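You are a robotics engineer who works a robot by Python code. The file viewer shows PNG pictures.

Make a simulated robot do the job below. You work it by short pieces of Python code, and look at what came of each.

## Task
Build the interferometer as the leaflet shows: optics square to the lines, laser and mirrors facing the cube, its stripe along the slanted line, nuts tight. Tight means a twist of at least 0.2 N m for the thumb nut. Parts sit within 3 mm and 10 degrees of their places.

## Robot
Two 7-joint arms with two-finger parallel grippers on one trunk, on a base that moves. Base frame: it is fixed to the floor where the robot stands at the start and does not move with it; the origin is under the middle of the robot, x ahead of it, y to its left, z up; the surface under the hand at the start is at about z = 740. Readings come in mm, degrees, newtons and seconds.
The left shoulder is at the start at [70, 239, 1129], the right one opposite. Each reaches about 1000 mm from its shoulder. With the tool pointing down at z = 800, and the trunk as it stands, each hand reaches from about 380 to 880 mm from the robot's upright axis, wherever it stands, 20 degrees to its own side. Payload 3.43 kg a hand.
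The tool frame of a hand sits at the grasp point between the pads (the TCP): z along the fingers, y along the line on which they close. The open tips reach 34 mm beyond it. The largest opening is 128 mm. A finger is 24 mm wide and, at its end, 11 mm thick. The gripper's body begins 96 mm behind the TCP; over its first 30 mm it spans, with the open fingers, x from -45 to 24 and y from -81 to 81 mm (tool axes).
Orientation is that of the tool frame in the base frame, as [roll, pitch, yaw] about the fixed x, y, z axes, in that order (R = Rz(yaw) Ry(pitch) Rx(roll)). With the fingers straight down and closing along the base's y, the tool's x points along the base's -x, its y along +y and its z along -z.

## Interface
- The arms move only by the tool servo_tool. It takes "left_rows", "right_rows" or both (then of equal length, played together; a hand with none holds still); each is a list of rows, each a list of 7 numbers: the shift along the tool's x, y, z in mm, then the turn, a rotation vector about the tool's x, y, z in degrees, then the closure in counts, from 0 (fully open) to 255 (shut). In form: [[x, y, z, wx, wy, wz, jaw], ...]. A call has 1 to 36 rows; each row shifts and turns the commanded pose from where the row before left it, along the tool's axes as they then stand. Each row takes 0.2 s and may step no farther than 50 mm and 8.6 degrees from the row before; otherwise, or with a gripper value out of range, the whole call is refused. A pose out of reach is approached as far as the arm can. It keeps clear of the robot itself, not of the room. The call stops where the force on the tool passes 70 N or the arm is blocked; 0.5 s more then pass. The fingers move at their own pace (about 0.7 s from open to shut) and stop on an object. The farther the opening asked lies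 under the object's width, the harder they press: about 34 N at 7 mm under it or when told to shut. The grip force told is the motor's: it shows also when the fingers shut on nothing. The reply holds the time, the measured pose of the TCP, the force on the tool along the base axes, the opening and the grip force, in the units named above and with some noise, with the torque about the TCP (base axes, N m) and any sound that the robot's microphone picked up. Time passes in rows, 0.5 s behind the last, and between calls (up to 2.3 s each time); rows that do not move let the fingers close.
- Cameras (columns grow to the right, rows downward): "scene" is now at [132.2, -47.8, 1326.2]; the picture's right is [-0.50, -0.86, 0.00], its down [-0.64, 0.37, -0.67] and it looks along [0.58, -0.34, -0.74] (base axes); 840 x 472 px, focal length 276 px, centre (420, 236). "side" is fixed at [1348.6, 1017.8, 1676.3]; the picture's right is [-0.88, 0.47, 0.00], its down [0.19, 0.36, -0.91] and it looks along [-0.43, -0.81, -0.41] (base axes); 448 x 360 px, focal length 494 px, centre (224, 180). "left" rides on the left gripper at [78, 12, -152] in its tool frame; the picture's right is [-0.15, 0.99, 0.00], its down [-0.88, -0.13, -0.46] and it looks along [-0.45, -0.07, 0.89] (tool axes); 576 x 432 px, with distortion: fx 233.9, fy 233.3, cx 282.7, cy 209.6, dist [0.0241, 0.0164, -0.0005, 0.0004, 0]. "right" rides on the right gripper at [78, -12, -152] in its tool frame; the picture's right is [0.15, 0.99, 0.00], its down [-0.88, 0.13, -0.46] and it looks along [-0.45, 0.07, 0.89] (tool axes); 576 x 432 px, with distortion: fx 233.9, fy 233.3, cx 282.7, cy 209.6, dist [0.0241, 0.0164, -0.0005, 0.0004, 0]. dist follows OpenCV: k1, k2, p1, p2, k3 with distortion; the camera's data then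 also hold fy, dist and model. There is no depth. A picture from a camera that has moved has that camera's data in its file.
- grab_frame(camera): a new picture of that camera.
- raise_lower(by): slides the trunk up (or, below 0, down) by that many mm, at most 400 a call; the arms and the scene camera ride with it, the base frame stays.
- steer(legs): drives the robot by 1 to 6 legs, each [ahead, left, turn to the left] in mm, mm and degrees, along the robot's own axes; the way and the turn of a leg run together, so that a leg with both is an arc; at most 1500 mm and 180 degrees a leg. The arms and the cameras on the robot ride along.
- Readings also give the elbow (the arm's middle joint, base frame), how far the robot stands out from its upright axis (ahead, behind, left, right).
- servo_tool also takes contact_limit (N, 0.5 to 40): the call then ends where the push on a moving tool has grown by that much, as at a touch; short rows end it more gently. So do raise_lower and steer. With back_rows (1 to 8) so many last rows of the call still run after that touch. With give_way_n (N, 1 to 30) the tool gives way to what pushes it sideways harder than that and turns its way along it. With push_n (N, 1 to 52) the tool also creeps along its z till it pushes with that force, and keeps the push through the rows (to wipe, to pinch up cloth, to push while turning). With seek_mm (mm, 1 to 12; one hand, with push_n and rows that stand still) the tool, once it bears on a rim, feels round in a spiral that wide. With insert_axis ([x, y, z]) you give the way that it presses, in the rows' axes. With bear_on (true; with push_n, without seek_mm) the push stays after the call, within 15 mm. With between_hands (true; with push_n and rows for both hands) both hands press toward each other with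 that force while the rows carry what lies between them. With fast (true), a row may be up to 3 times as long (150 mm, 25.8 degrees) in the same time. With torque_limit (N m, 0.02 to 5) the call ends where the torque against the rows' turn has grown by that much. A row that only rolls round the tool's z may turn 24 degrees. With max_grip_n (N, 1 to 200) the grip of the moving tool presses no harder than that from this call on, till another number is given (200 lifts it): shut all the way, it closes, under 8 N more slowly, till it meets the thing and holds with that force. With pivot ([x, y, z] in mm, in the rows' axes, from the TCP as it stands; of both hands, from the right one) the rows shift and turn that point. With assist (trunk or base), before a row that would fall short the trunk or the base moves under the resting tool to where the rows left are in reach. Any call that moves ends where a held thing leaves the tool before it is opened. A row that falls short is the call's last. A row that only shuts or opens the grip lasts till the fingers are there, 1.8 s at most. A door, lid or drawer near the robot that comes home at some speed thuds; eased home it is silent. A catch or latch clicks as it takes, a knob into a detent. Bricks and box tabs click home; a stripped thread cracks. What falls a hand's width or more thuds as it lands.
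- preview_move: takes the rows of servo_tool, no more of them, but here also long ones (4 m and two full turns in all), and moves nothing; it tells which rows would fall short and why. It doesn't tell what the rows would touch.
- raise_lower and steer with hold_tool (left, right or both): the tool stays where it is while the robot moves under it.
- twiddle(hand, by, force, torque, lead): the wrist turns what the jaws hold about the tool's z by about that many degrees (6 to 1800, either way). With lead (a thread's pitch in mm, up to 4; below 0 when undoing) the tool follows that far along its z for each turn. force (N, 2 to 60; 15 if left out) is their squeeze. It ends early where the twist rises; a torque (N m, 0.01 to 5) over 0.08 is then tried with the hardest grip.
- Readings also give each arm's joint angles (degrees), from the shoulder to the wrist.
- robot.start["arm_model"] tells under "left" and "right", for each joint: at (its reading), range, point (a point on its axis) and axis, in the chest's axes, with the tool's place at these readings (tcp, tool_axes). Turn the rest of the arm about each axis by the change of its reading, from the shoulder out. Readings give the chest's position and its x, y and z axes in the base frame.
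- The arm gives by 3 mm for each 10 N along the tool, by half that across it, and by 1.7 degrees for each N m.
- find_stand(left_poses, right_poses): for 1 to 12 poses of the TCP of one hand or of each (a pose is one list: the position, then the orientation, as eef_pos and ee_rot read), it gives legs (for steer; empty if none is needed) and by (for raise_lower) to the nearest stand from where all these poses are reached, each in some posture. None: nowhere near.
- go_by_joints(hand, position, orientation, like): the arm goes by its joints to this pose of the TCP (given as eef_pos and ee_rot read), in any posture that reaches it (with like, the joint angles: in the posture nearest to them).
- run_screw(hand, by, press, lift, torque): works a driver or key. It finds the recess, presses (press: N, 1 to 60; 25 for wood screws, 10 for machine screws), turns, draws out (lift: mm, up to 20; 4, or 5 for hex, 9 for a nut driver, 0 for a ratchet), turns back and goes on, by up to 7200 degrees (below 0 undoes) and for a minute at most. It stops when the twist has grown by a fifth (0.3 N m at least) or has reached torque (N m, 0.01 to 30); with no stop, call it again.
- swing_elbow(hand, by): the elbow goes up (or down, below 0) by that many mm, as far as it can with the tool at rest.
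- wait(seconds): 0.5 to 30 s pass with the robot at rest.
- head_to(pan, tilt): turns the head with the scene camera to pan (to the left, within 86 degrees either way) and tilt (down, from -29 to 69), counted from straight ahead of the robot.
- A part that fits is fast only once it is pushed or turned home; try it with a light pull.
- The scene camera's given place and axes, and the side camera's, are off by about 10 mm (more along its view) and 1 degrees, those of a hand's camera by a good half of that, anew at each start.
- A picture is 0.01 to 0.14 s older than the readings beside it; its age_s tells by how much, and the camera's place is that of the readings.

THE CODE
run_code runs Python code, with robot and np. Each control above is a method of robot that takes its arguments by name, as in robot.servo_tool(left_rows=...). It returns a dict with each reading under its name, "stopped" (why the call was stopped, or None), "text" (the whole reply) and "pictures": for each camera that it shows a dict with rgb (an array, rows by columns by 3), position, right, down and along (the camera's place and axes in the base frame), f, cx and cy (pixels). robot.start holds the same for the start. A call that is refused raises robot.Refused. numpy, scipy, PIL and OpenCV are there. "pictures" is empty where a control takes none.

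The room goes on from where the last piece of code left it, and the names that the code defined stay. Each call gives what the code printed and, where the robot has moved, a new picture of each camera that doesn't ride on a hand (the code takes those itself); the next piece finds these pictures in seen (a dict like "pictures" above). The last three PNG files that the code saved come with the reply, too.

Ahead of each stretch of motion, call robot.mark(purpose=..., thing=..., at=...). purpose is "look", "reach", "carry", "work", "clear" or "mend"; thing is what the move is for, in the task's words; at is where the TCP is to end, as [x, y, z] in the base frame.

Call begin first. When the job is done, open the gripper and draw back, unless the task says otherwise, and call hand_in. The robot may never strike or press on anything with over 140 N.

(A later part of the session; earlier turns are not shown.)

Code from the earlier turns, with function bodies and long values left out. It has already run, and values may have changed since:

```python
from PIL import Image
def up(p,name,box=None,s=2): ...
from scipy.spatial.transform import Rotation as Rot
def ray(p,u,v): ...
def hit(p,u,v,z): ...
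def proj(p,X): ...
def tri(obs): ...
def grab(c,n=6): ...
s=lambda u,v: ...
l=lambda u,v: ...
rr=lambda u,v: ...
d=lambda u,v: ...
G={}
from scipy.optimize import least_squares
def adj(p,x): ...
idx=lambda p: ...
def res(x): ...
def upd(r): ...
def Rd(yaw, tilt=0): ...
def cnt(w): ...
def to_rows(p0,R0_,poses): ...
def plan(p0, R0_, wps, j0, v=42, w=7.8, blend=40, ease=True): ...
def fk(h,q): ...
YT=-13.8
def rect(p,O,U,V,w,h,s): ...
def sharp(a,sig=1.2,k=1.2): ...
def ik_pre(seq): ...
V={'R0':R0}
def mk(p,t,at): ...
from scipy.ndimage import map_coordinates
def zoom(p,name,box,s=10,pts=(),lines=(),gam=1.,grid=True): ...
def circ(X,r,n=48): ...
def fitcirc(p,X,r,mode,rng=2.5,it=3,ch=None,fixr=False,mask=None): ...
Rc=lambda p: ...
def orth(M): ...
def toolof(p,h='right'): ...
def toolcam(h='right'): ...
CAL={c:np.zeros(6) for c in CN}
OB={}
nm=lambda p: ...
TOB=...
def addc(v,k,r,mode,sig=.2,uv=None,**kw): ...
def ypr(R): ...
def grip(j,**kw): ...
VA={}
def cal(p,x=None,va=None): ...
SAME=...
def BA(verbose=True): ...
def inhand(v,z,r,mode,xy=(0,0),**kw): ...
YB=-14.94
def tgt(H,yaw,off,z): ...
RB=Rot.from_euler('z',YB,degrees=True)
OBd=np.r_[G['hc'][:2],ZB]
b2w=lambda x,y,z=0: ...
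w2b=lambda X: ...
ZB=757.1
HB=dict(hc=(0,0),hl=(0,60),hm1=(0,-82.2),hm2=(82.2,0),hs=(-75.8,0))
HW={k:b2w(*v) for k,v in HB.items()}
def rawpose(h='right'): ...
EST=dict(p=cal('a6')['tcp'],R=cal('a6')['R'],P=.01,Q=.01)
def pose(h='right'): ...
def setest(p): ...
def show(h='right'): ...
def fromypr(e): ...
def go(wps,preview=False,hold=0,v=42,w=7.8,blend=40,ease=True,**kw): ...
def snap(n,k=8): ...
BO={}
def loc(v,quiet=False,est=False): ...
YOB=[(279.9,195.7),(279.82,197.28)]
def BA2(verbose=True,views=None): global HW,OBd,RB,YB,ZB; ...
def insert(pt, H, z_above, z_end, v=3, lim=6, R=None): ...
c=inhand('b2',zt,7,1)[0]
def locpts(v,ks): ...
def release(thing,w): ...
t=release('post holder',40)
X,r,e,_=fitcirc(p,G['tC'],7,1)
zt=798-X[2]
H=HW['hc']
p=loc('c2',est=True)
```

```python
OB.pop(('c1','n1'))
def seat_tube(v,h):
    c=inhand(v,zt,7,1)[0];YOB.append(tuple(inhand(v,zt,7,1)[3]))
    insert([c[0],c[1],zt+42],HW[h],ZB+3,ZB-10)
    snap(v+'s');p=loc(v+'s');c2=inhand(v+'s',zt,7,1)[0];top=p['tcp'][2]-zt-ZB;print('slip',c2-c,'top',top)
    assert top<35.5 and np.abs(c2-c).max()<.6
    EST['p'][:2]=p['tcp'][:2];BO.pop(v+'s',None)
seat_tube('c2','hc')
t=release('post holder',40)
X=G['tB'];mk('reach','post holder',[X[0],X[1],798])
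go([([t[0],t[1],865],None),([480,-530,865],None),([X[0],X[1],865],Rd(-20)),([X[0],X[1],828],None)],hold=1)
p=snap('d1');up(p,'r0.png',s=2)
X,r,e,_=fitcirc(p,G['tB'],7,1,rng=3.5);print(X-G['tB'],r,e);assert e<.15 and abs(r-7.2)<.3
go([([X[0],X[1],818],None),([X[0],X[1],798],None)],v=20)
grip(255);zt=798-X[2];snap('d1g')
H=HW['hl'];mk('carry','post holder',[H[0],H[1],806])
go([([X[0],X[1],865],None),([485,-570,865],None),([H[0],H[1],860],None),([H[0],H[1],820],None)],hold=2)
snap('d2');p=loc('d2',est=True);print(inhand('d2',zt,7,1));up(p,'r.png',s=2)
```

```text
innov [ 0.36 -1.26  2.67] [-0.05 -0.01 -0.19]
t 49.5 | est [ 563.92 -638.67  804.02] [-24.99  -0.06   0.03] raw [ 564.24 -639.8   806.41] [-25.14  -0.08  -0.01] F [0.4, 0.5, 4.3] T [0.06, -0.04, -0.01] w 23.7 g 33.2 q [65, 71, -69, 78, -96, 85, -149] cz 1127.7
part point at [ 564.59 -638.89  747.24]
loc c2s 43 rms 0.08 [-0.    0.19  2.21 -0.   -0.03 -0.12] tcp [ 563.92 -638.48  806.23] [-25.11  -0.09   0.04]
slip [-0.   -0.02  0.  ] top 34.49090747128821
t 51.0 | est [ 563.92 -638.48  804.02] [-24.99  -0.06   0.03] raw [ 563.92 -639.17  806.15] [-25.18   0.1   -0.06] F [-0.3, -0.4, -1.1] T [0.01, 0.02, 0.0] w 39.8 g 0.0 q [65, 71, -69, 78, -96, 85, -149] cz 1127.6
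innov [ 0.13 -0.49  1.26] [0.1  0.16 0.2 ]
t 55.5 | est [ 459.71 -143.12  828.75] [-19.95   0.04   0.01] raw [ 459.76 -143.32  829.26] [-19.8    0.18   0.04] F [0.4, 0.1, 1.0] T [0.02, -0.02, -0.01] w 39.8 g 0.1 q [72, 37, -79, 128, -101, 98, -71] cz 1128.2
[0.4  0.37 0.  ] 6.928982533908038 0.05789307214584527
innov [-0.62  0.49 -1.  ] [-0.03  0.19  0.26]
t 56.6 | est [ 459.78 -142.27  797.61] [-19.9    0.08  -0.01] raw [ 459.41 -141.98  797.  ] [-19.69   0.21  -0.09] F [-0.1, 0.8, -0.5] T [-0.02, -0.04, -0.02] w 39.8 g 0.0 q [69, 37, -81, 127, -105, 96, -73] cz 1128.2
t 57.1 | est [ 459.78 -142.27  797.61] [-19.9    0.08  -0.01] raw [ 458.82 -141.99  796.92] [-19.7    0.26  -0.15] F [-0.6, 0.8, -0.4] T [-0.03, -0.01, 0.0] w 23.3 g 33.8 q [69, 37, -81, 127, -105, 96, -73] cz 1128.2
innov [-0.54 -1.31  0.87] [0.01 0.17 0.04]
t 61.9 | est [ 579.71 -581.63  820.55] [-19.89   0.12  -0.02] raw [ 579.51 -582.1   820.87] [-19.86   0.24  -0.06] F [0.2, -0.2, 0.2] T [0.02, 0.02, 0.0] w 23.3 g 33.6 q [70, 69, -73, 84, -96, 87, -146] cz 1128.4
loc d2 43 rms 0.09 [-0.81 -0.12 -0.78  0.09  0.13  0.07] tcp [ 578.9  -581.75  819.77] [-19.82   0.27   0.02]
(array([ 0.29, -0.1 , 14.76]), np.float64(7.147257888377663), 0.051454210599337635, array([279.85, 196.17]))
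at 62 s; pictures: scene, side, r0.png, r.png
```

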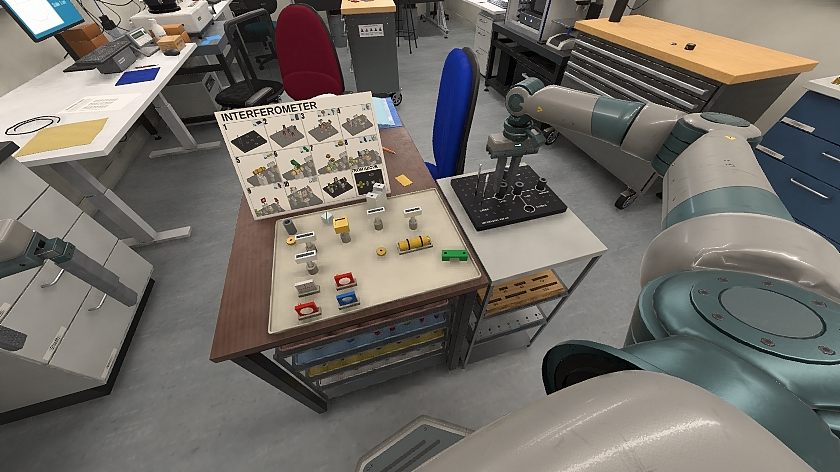

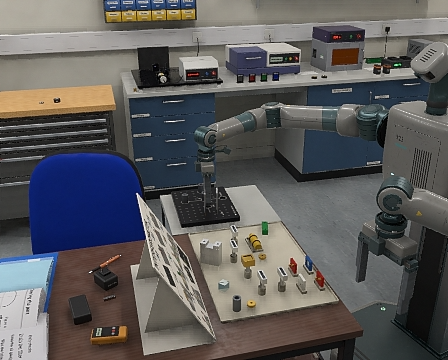

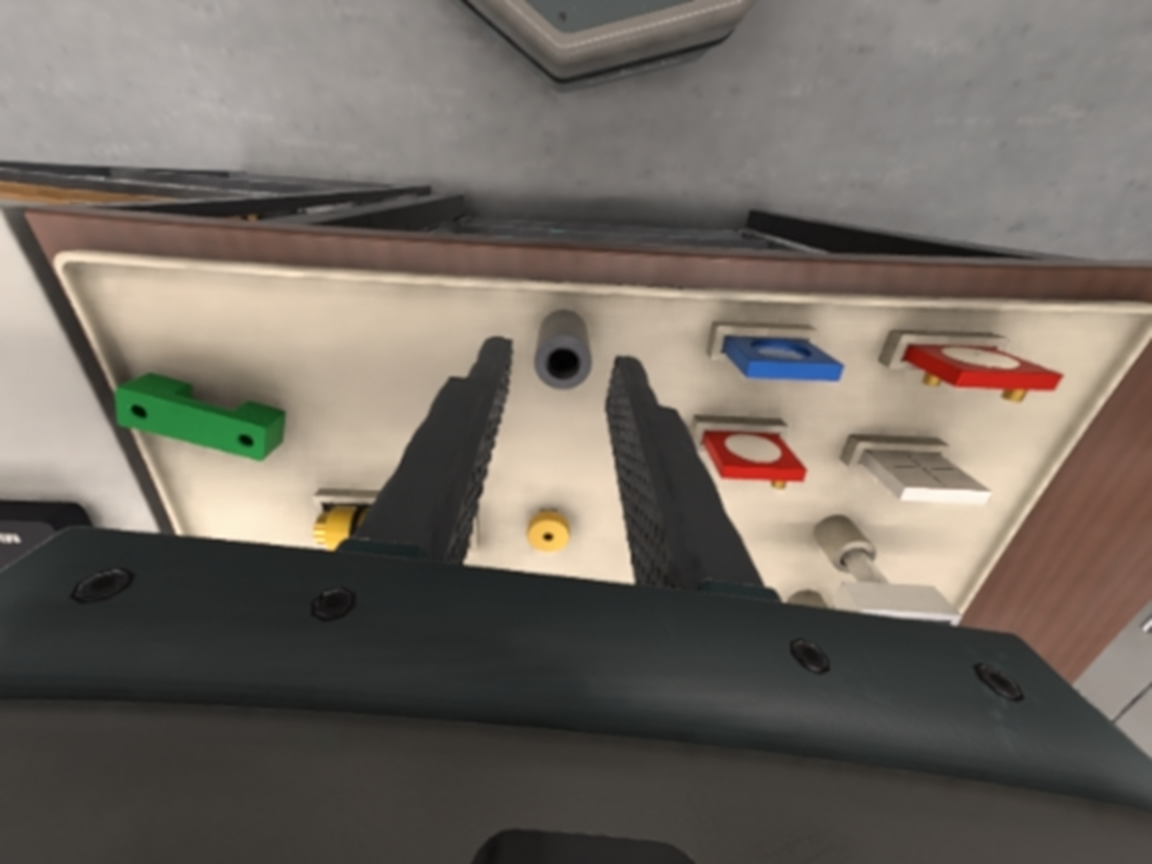

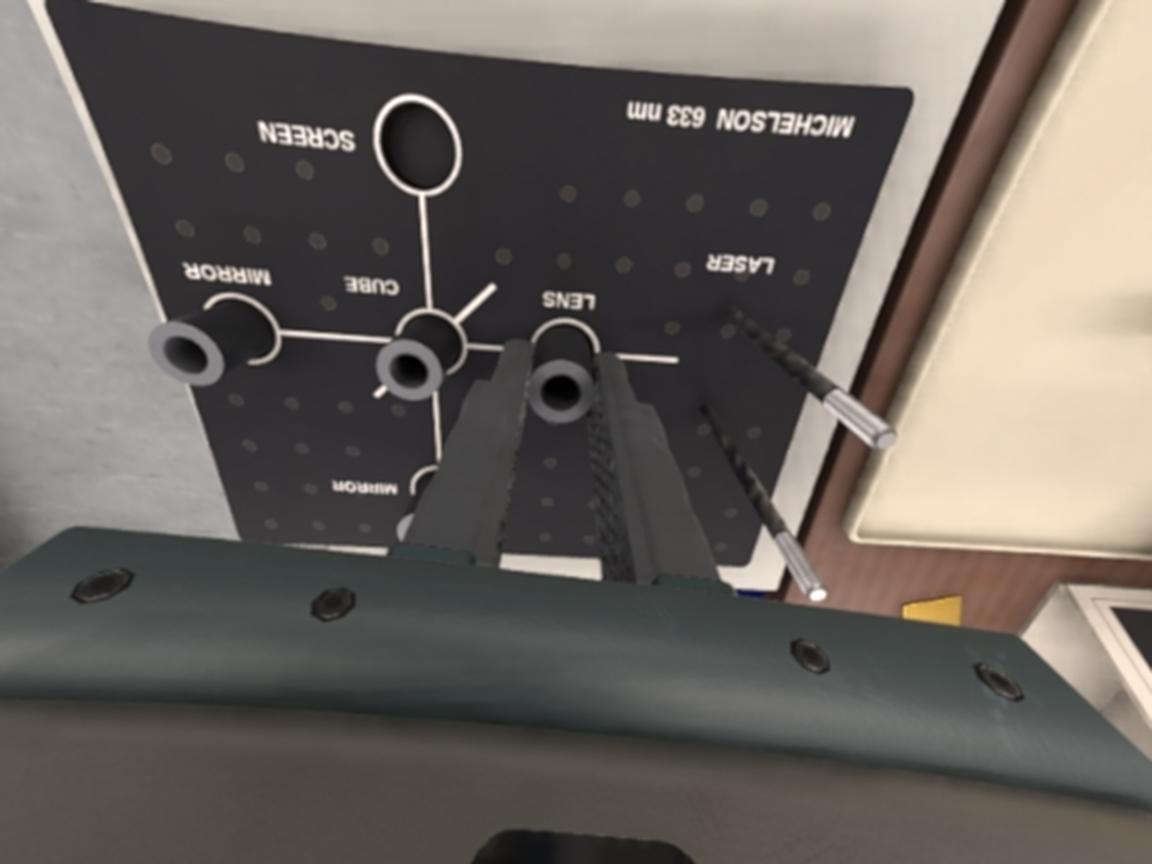

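```python
seat_tube('d2','hl')
t=release('post holder',40)
X=G['tA'].copy();X[2]=783.2;G['tA']=X;mk('reach','post holder',[X[0],X[1],798])
go([([t[0],t[1],935],None),([600,-450,935],None),([X[0],X[1],880],Rd(-20)),([X[0],X[1],830],None)],hold=1,blend=30)
p=snap('e1');up(p,'r0.png',s=2.5)
print(fitcirc(p,G['tA'],7,1,rng=4.5))
```

```text
innov [ 1.01 -1.57  2.46] [0.08 0.03 0.05]
t 63.6 | est [ 580.58 -580.98  803.98] [-19.88   0.13  -0.01] raw [ 581.48 -582.39  806.18] [-19.84   0.17   0.04] F [-1.2, 0.2, 3.2] T [0.03, -0.01, 0.02] w 23.3 g 34.0 q [69, 69, -73, 83, -96, 85, -146] cz 1128.5
part point at [ 580.16 -580.96  747.22]
loc d2s 43 rms 0.09 [ 0.17 -0.01  2.36  0.11  0.07  0.06] tcp [ 580.76 -580.99  806.34] [-19.82   0.23   0.07]
slip [-0.02  0.02  0.  ] top 34.622816170737565
t 64.2 | est [ 580.76 -580.99  803.98] [-19.88   0.13  -0.01] raw [ 581.44 -581.29  804.15] [-19.77   0.33  -0.01] F [0.4, 0.2, -0.3] T [-0.01, -0.01, 0.01] w 39.9 g 0.1 q [68, 68, -73, 83, -97, 85, -146] cz 1128.3
innov [1.3  0.98 1.59] [0.05 0.07 0.09]
t 69.9 | est [779.63  12.89 830.95] [-19.98   0.02   0.01] raw [780.16  13.29 831.59] [-19.91   0.08   0.02] F [-0.1, 0.2, 0.5] T [-0.01, 0.01, 0.0] w 39.9 g 0.1 q [82, -4, -79, 34, -103, 89, -121] cz 1125.9
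(array([781.24,  12.69, 783.2 ]), np.float64(7.028645042134745), 0.11761357214558377, array([280.45, 182.32]))
at 70 s; pictures: scene, side, r0.png
```

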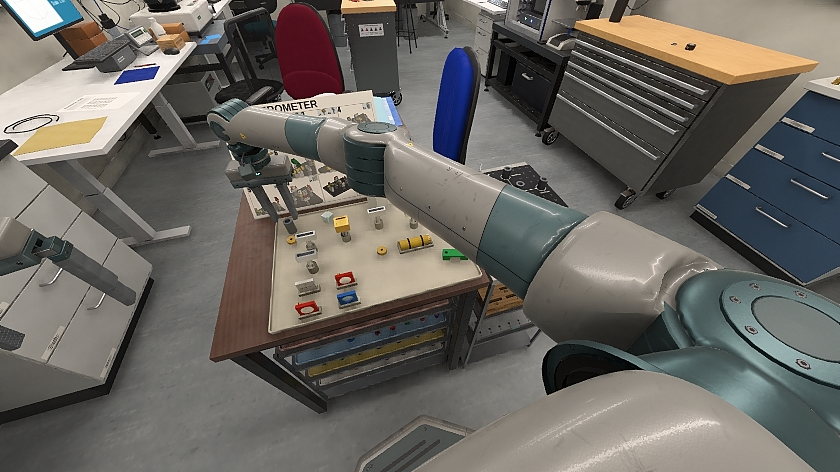

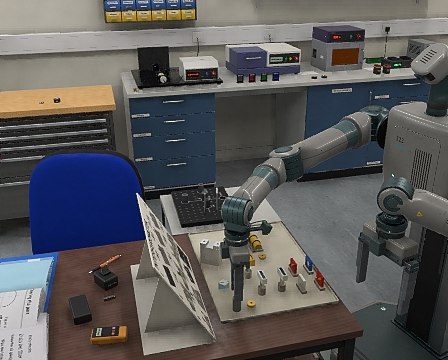

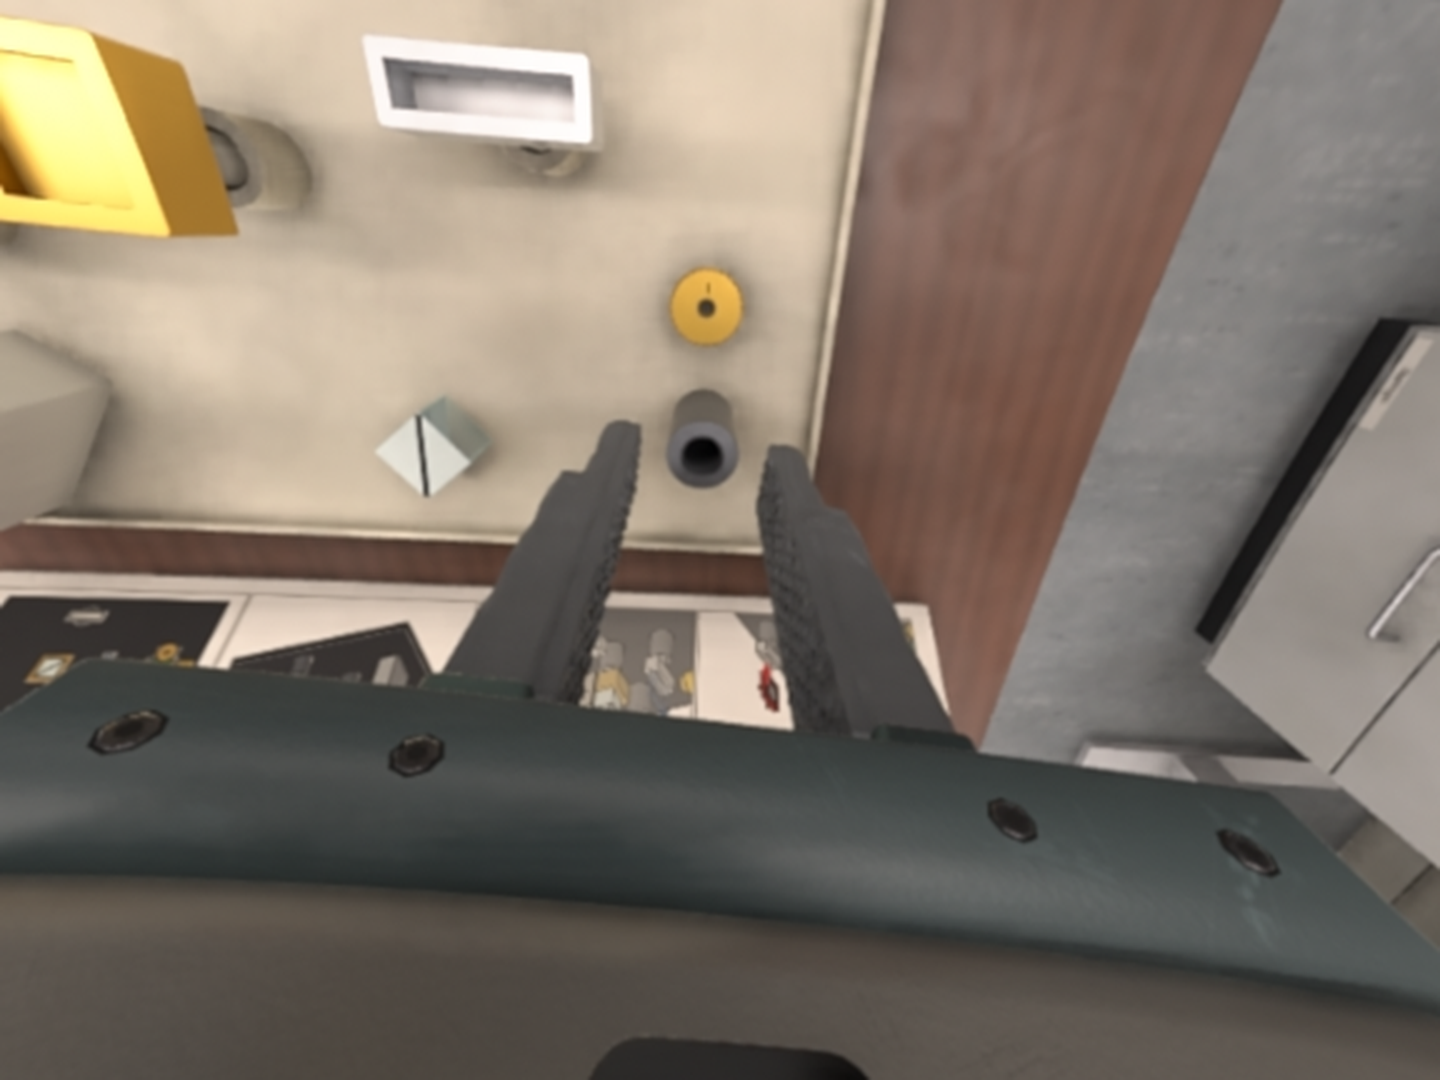

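```python
X=fitcirc(p,G['tA'],7,1,rng=4.5)[0]
go([([X[0],X[1],818],None),([X[0],X[1],798],None)],v=20)
grip(255);zt=798-X[2];snap('e1g')
H=HW['hs'];mk('carry','post holder',[H[0],H[1],806])
go([([X[0],X[1],900],None),([600,-330,900],None),([500,-490,875],Rd(-25)),([H[0],H[1],860],Rd(-28)),([H[0],H[1],820],None)],hold=2,blend=35)
snap('e2');p=loc('e2',est=True);print(inhand('e2',zt,7,1));up(p,'r.png',s=2)
```

```text
innov [ 1.45 -0.13 -0.52] [-0.07  0.16  0.1 ]
t 71.1 | est [781.81  12.64 797.79] [-19.96   0.05  -0.02] raw [782.69  12.56 797.48] [-19.88   0.15  -0.11] F [0.6, -0.3, -0.7] T [0.04, 0.02, 0.01] w 39.9 g 0.0 q [80, -6, -80, 30, -103, 87, -123] cz 1125.9
t 71.7 | est [781.81  12.64 797.79] [-19.96   0.05  -0.02] raw [783.65  12.   797.13] [-19.88   0.31  -0.27] F [-0.3, -0.2, 1.5] T [0.01, 0.0, -0.02] w 23.3 g 34.3 q [80, -6, -80, 29, -103, 87, -124] cz 1125.9
innov [-2.03  1.31 -0.53] [ 0.13 -0.18 -0.3 ]
t 77.8 | est [ 490.03 -618.34  819.67] [-28.07  -0.02   0.05] raw [ 489.29 -617.87  819.47] [-28.3  -0.1   0.2] F [-0.1, 0.9, -1.1] T [0.0, -0.01, 0.02] w 23.3 g 34.4 q [63, 82, -71, 95, -94, 82, -138] cz 1127.7
loc e2 21 rms 0.08 [-0.7   0.53 -0.58  0.04 -0.18 -0.21] tcp [ 489.34 -617.82  819.08] [-28.29  -0.16   0.17]
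(array([ 0.32, -0.03, 14.8 ]), np.float64(7.128052091771859), 0.05305858457777202, array([279.95, 196.13]))
at 78 s; pictures: scene, side, r.png
```

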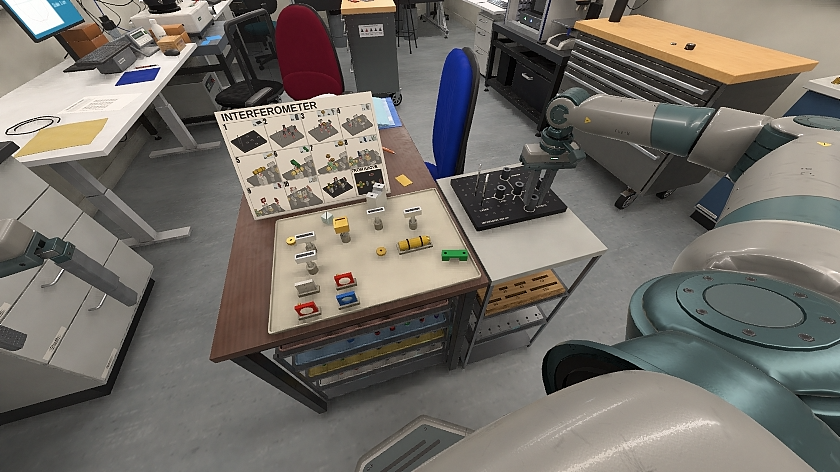

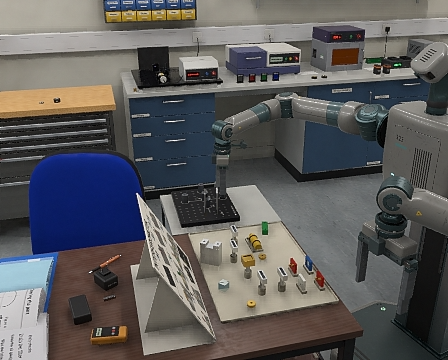

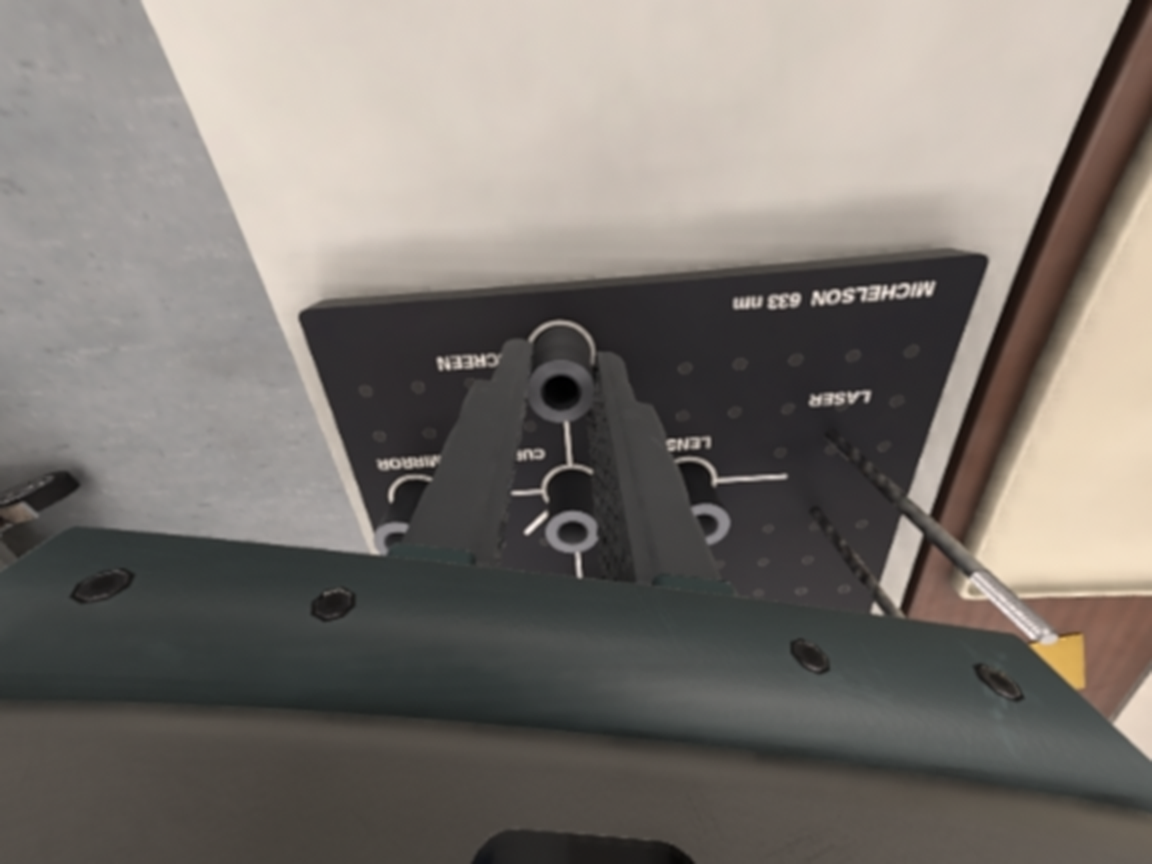

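```python
zt=14.4;seat_tube('e2','hs')
t=release('post holder',40)
snap('e3');loc('e3')
def edgepts(p,segs,rng,n=None):
    img=p['rgb'].astype(float);out=[]
    for si,(A,B) in enumerate(segs):
        a,b=proj(p,[A,B]);L=np.linalg.norm(b-a)
        if L<4:continue
        m=int(min(20,max(3,L/2)));ts=np.linspace(min(.3,2.2/L),1-min(.3,2.2/L),m);U=proj(p,A+ts[:,None]*(B-A));nn=np.array([-(b-a)[1],(b-a)[0]])/L
        ss=np.arange(-rng,rng+.01,.1);Q=U[:,None]+ss[None,:,None]*nn
        I=np.stack([map_coordinates(img[...,c],[Q[...,1],Q[...,0]],order=3,mode='nearest') for c in range(3)],-1)
        g=np.linalg.norm(np.gradient(I,axis=1),axis=2)*10;k=g.argmax(1)
        for i in range(m):
            if 0<k[i]<len(ss)-1 and g[i,k[i]]>4 and 1<U[i,0]<574 and 1<U[i,1]:out.append((si,ts[i],*Q[i,k[i]],*nn))
    return np.array(out)
def fitmodel(model,x0,views,free=None,rngs=(3,1.6,1.3),prior=None,pr=True):
    x=np.array(x0,float);free=list(range(len(x))) if free is None else list(free);xs=x.copy()
    for rng in rngs:
        E=[edgepts(p,model(x,i),rng) for i,p in enumerate(views)]
        def res(y):
            z=x.copy();z[free]=y;o=[]
            for i,(p,e) in enumerate(zip(views,E)):
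                if not len(e):continue
                S=np.array(model(z,i))[e[:,0].astype(int)];U=proj(p,S[:,0]+e[:,1:2]*(S[:,1]-S[:,0]));o.append(((U-e[:,2:4])*e[:,4:6]).sum(1))
            o.append((z-xs)*1e-3 if prior is None else .3*(z-xs)/prior)
            return np.concatenate(o)
        so=least_squares(res,x[free],loss='cauchy',f_scale=.3 if rng<2 else .8);x[free]=so.x
    if pr:print('fit',x,'n',len(so.fun),'med %.2f'%np.median(np.abs(so.fun)))
    return x
def rectsegs(x,y,z,yaw,a,b):
    C=np.array([x,y,z])+Rot.from_euler('z',yaw,degrees=True).apply([[-a/2,-b/2,0],[-a/2,b/2,0],[a/2,b/2,0],[a/2,-b/2,0]])
    return [(C[i],C[(i+1)%4]) for i in range(4)]
def ovl(p,segs,name=None,m=14,s=8,gam=1.):
    L=[proj(p,np.linspace(a,b,5)) for a,b in segs];A=np.concatenate(L);lo=np.maximum(A.min(0)-m,0).astype(int);hi=np.minimum(A.max(0)+m,p['rgb'].shape[1::-1]).astype(int)
    return zoom(p,name,(int(lo[0]),int(lo[1]),int(hi[0]),int(hi[1])),s,lines=L,gam=gam)
def mont(ims,name,W=1700):
    x=y=h=0;pos=[]
    for im in ims:
        if x+im.width>W and x>0:x=0;y+=h;h=0
        pos.append((x,y));x+=im.width;h=max(h,im.height)
    o=Image.new('RGB',(max(a[0]+i.width for a,i in zip(pos,ims)),y+h))
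    for a,i in zip(pos,ims):o.paste(i,a)
    o.save(name)
head=lambda x,i:rectsegs(*x[:6])+rectsegs(*x[:4],*x[6:8])
c=np.mean([hit(cal('e1'),u/2.5-.5,v/2.5-.5,808) for u,v in[(364,36),(588,55),(593,143),(380,124)]],0);print(c)
vs=[cal('e1'),cal('c1')]
xp2=fitmodel(head,[*c,-14,15,47,9,40],vs)
c=np.mean([hit(cal('b1'),u/2-.5,v/2-.5,813) for u,v in[(1001,550),(1105,541),(1085,600),(990,608)]],0);print(c)
vs2=[cal('b1'),cal('a1')]
xpc=fitmodel(head,[*c,-14,35,35,27,27],vs2)
mont([ovl(p,head(xp2,0),m=20,s=6) for p in vs]+[ovl(p,head(xpc,0),m=30,s=6) for p in vs2],'z.png')
```

```text
innov [-0.03  0.52  2.75] [-0.03 -0.04 -0.27]
t 79.6 | est [ 491.74 -619.34  803.65] [-28.13  -0.03   0.05] raw [ 491.72 -618.87  806.11] [-28.35  -0.07   0.05] F [-0.4, -0.5, 5.1] T [0.0, 0.07, 0.0] w 23.3 g 33.7 q [62, 81, -71, 94, -94, 81, -139] cz 1127.8
part point at [ 491.32 -619.12  747.25]
loc e2s 19 rms 0.09 [ 0.09 -0.    1.62  0.08 -0.18 -0.13] tcp [ 491.83 -619.35  805.27] [-28.26  -0.16   0.2 ]
slip [0.02 0.02 0.  ] top 33.910928696826886
t 81.0 | est [ 491.83 -619.35  803.65] [-28.13  -0.03   0.05] raw [ 491.65 -619.05  805.74] [-28.33   0.06   0.06] F [-0.2, -0.1, 0.2] T [0.02, 0.01, 0.0] w 39.4 g 0.0 q [62, 81, -71, 94, -94, 81, -139] cz 1127.7
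loc e3 20 rms 0.10 [-0.04 -0.17  1.24  0.15 -0.04 -0.12] tcp [ 491.8  -619.52  804.89] [-28.25   0.     0.19]
[677.5  -16.45 808.  ]
fit [677.39 -16.79 807.58 -13.79  15.84  48.19   8.55  40.89] n 242 med 0.11
[ 670.66 -110.46  813.  ]
fit [ 670.93 -110.31  813.55  -13.81   35.68   35.87   25.23   25.37] n 241 med 0.11
at 81 s; pictures: scene, side, z.png
```

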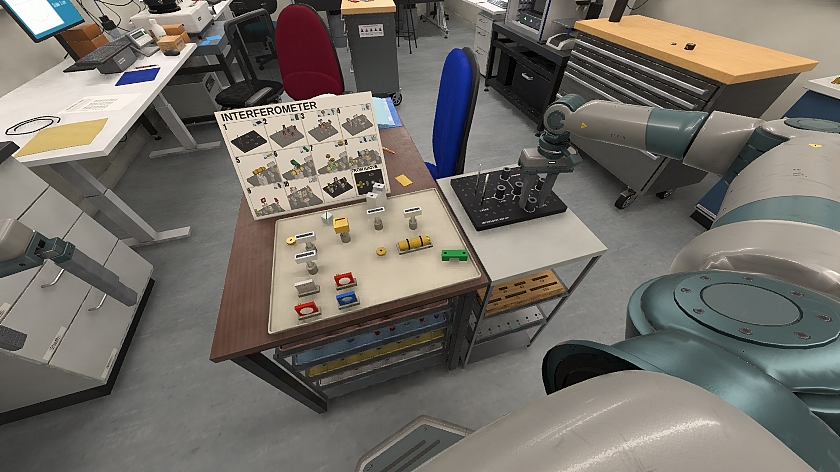

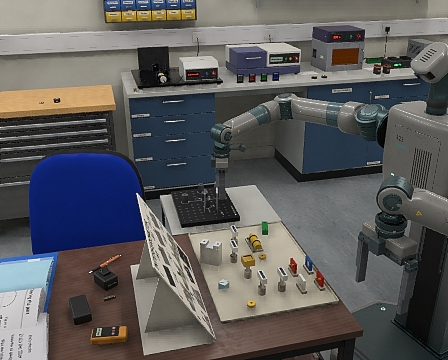

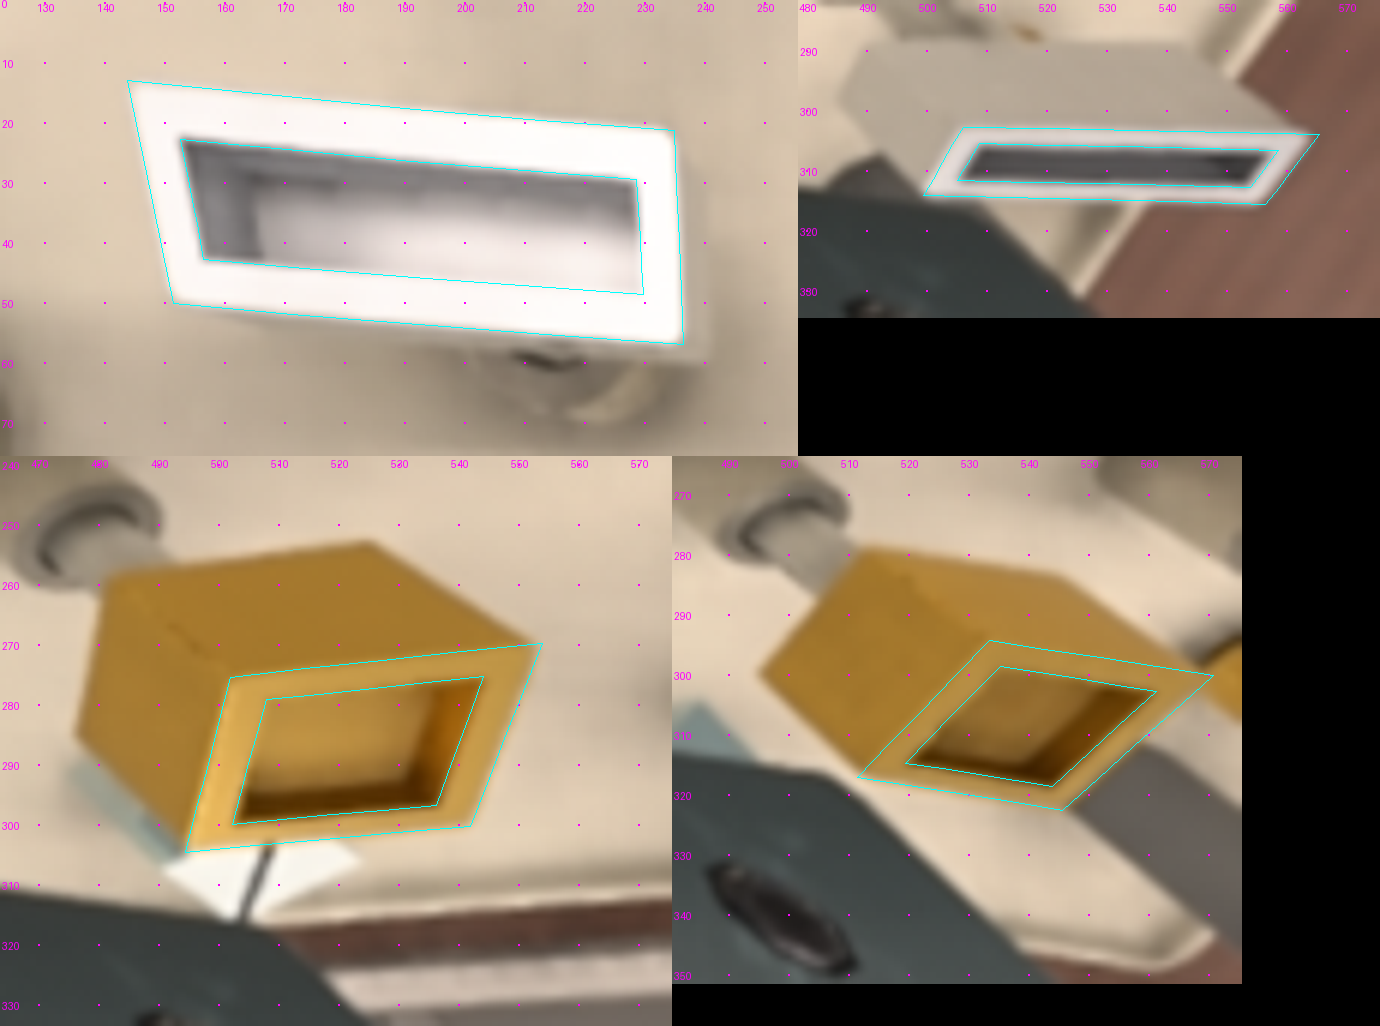

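```python
t,R=pose();X=xpc[:3]
mk('reach','cube post',[X[0],X[1],831.5])
go([([t[0],t[1],865],None),([500,-490,880],None),([X[0],X[1],900],Rd(YT),cnt(54)),([X[0],X[1],860],None)],hold=1)
p=snap('f1');x=fitmodel(head,xpc,[p],free=[0,1,3])
x2=fitmodel(head,xpc,[p,cal('b1'),cal('a1')])
mont([Image.fromarray(p['rgb']).resize((1152,864),Image.BICUBIC),ovl(p,head(x,0),m=20,s=6)],'z.png')
```

```text
innov [ 0.86 -0.75 -0.38] [ 0.14 -0.1  -0.06]
t 85.7 | est [ 671.44 -110.75  859.78] [-13.81  -0.02   0.04] raw [ 671.79 -111.06  859.62] [-13.86  -0.07   0.16] F [0.0, 1.0, 0.1] T [-0.05, -0.01, 0.0] w 54.7 g 0.0 q [79, 24, -77, 85, -100, 96, -106] cz 1127.3
fit [ 671.44 -109.63  813.55  -13.7    35.68   35.87   25.23   25.37] n 140 med 0.18
fit [ 671.7  -109.71  813.01  -13.73   35.72   35.93   25.39   25.63] n 376 med 0.18
at 86 s; pictures: scene, side, z.png
```

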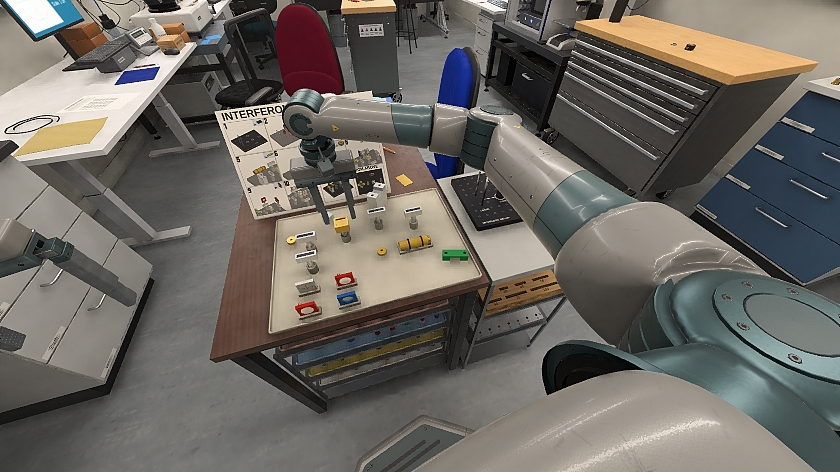

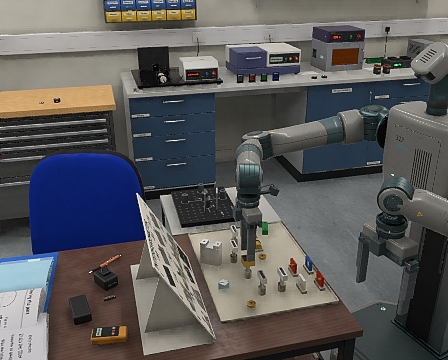

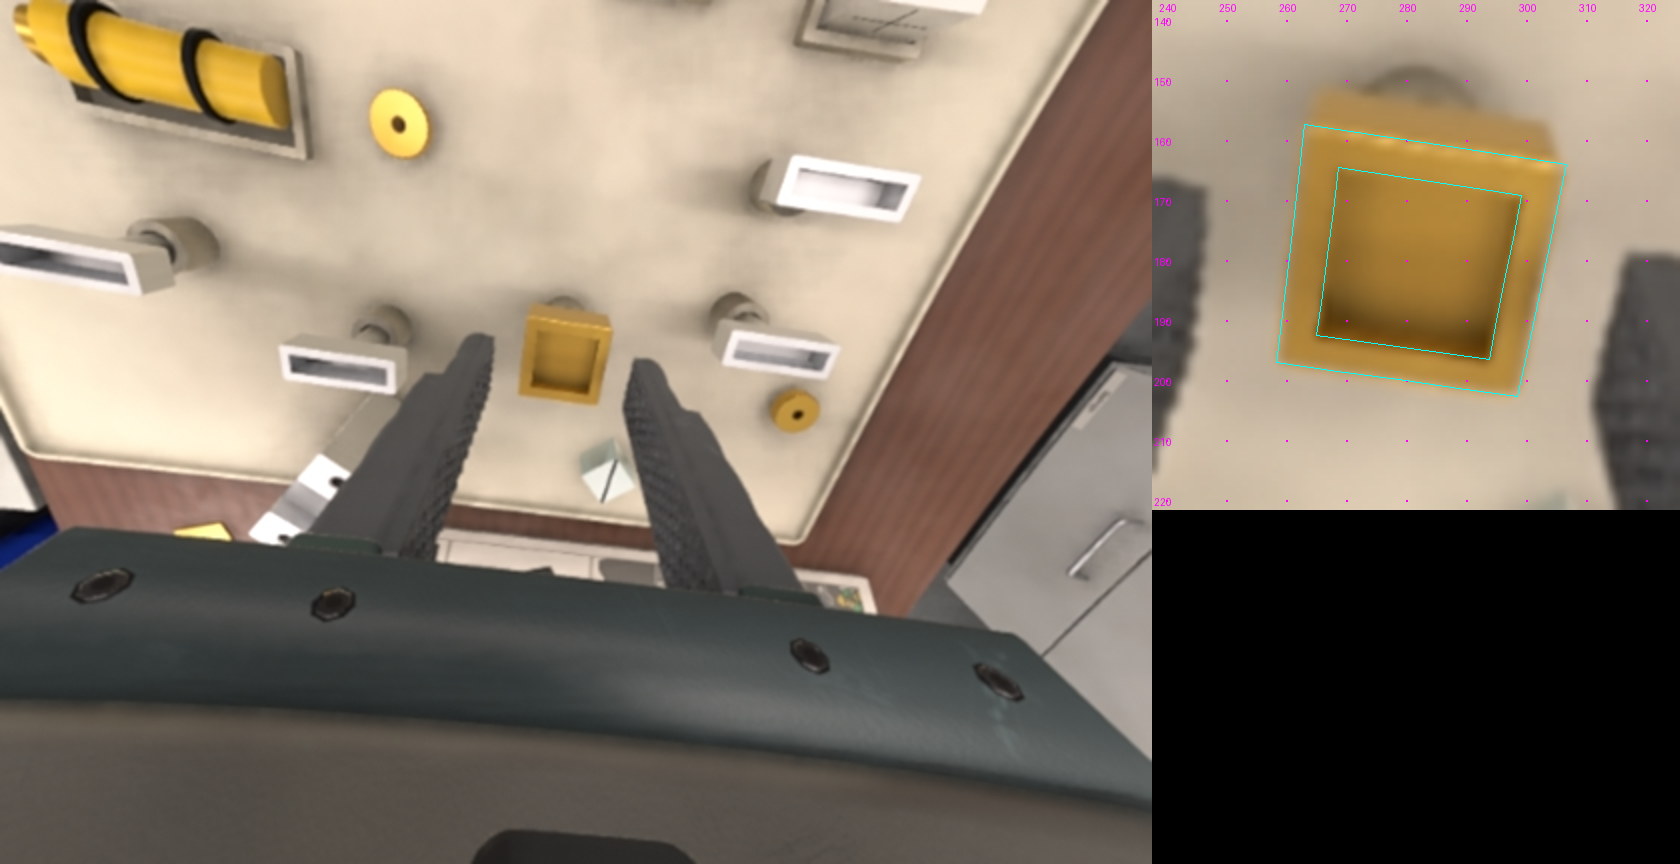

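```python
ZT=ZB+34
TB={}
def tubetop(v,h):
    X,r,e,uv=fitcirc(cal(v),np.r_[HW[h][:2],ZT],7,1,rng=2.5);X2,r2,e2,_=fitcirc(cal(v),X,12,-1,rng=1.5)
    print(v,h,w2b(X)[:2]-HB[h],'r %.2f e %.2f'%(r,e),w2b(X2)[:2]-HB[h],'r %.2f e %.2f'%(r2,e2));return X2 if abs(r2-12)<.3 and e2<.15 else X
for h,vs in dict(hm2=['a8','b2','c2'],hm1=['c2','d2'],hc=['d2','e2','e3'],hs=['e3'],hl=['e2']).items():TB[h]=np.mean([tubetop(v,h) for v in vs],0)
XP={}
for k in('p1','p2','p3','p4'):XP[k]=fitmodel(head,[*G[k][:2],807.6,-13.8,15.9,48.1,8.6,40.9],[cal('f1')],free=[0,1,3],rngs=(4,2.5,1.5,1.3))
X=x
go([([X[0],X[1],852],Rd(-13.75)),([X[0],X[1],831],None)],v=20)
grip(255);snap('f1g');zt=831-813.3
H=TB['hc'];mk('carry','cube post',[H[0],H[1],850])
go([([X[0],X[1],930],None),([620,-400,980],None),([585,-560,980],None),([H[0],H[1],945],Rd(YB)),([H[0],H[1],890],None)],hold=2,blend=35)
snap('f2');p=loc('f2',est=True)
def tview(v):
    p=cal(toolcam());p['rgb']=V[v]['rgb'];return p
for v in('f1g','f2'):
    xh=fitmodel(head,[0,0,zt,0,35.8,35.9,25.3,25.4],[tview(v)],free=[0,1,3]);fitmodel(head,xh,[tview(v)],free=[0,1,2,3])
mont([Image.fromarray(p['rgb']).resize((1152,864),Image.BICUBIC),ovl(tview('f2'),head(xh,0),m=20,s=6)],'z.png')
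up(grab('side',4),'d.png',(160,140,280,240),8);up(grab('scene',4),'s.png',(440,120,580,240),8)
```

```text
a8 hm2 [-0.2   0.24] r 7.17 e 0.10 [-0.49  0.23] r 12.55 e 0.05
b2 hm2 [-0.46  0.18] r 7.10 e 0.10 [-0.76  0.02] r 12.54 e 0.10
c2 hm2 [-0.41  0.2 ] r 7.10 e 0.05 [-0.71  0.21] r 12.58 e 0.09
c2 hm1 [-0.18  0.38] r 7.17 e 0.05 [-0.38  0.65] r 12.57 e 0.05
d2 hm1 [-0.13  0.47] r 7.24 e 0.05 [-0.88  2.25] r 11.34 e 0.24
d2 hc [ 0.09 -0.21] r 7.16 e 0.10 [-0.18  0.01] r 12.55 e 0.06
e2 hc [-0.09 -0.1 ] r 7.04 e 0.05 [-0.42 -0.11] r 12.63 e 0.10
e3 hc [-0.09 -0.16] r 7.09 e 0.05 [-0.43 -0.19] r 12.61 e 0.06
e3 hs [0.23 0.3 ] r 7.14 e 0.05 [-0.11  0.25] r 12.51 e 0.05
e2 hl [0.27 0.19] r 6.96 e 0.16 [ 0.12 -0.08] r 12.64 e 0.14
fit [616.07  -1.16 807.6  -13.76  15.9   48.1    8.6   40.9 ] n 128 med 0.11
fit [678.43 -16.43 807.6  -13.8   15.9   48.1    8.6   40.9 ] n 116 med 0.10
fit [ 669.01 -208.52  807.6   -13.67   15.9    48.1     8.6    40.9 ] n 112 med 0.11
fit [ 618.72 -295.96  807.6   -13.81   15.9    48.1     8.6    40.9 ] n 97 med 0.10
innov [-1.11 -0.89 -0.35] [ 0.09 -0.12 -0.13]
t 87.2 | est [ 671.   -109.98  830.86] [-13.78  -0.02   0.02] raw [ 670.33 -110.52  830.65] [-13.88  -0.09   0.12] F [-0.1, 0.1, -1.3] T [-0.01, 0.03, -0.01] w 54.7 g 0.0 q [77, 24, -78, 84, -102, 94, -106] cz 1127.3
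t 87.9 | est [ 671.   -109.98  830.86] [-13.78  -0.02   0.02] raw [ 671.47 -109.46  829.68] [-13.86   0.01  -0.05] F [-0.3, -0.3, 0.2] T [-0.06, -0.05, 0.02] w 35.5 g 33.4 q [77, 23, -79, 84, -101, 94, -106] cz 1127.3
innov [ 0.89  0.93 -0.77] [ 0.17 -0.41  0.23]
t 93.1 | est [ 565.05 -638.31  889.51] [-14.91  -0.09   0.07] raw [ 565.38 -637.97  889.23] [-14.74  -0.35   0.27] F [0.4, 0.6, -2.7] T [0.01, 0.0, -0.01] w 35.6 g 34.0 q [79, 73, -75, 80, -93, 93, -158] cz 1129.1
loc f2 34 rms 0.10 [-0.76 -0.42  0.21  0.14 -0.23  0.14] tcp [ 564.29 -638.73  889.72] [-14.77  -0.27   0.26]
fit [-0.25 -0.14 17.7  -0.05 35.8  35.9  25.3  25.4 ] n 133 med 0.26
fit [-0.69 -0.09 18.56 -0.14 35.8  35.9  25.3  25.4 ] n 138 med 0.29
fit [-0.32 -0.08 17.7  -0.06 35.8  35.9  25.3  25.4 ] n 138 med 0.20
fit [ 0.61 -0.16 15.83  0.04 35.8  35.9  25.3  25.4 ] n 137 med 0.19
at 93 s; pictures: scene, side, z.png, d.png, s.png
```

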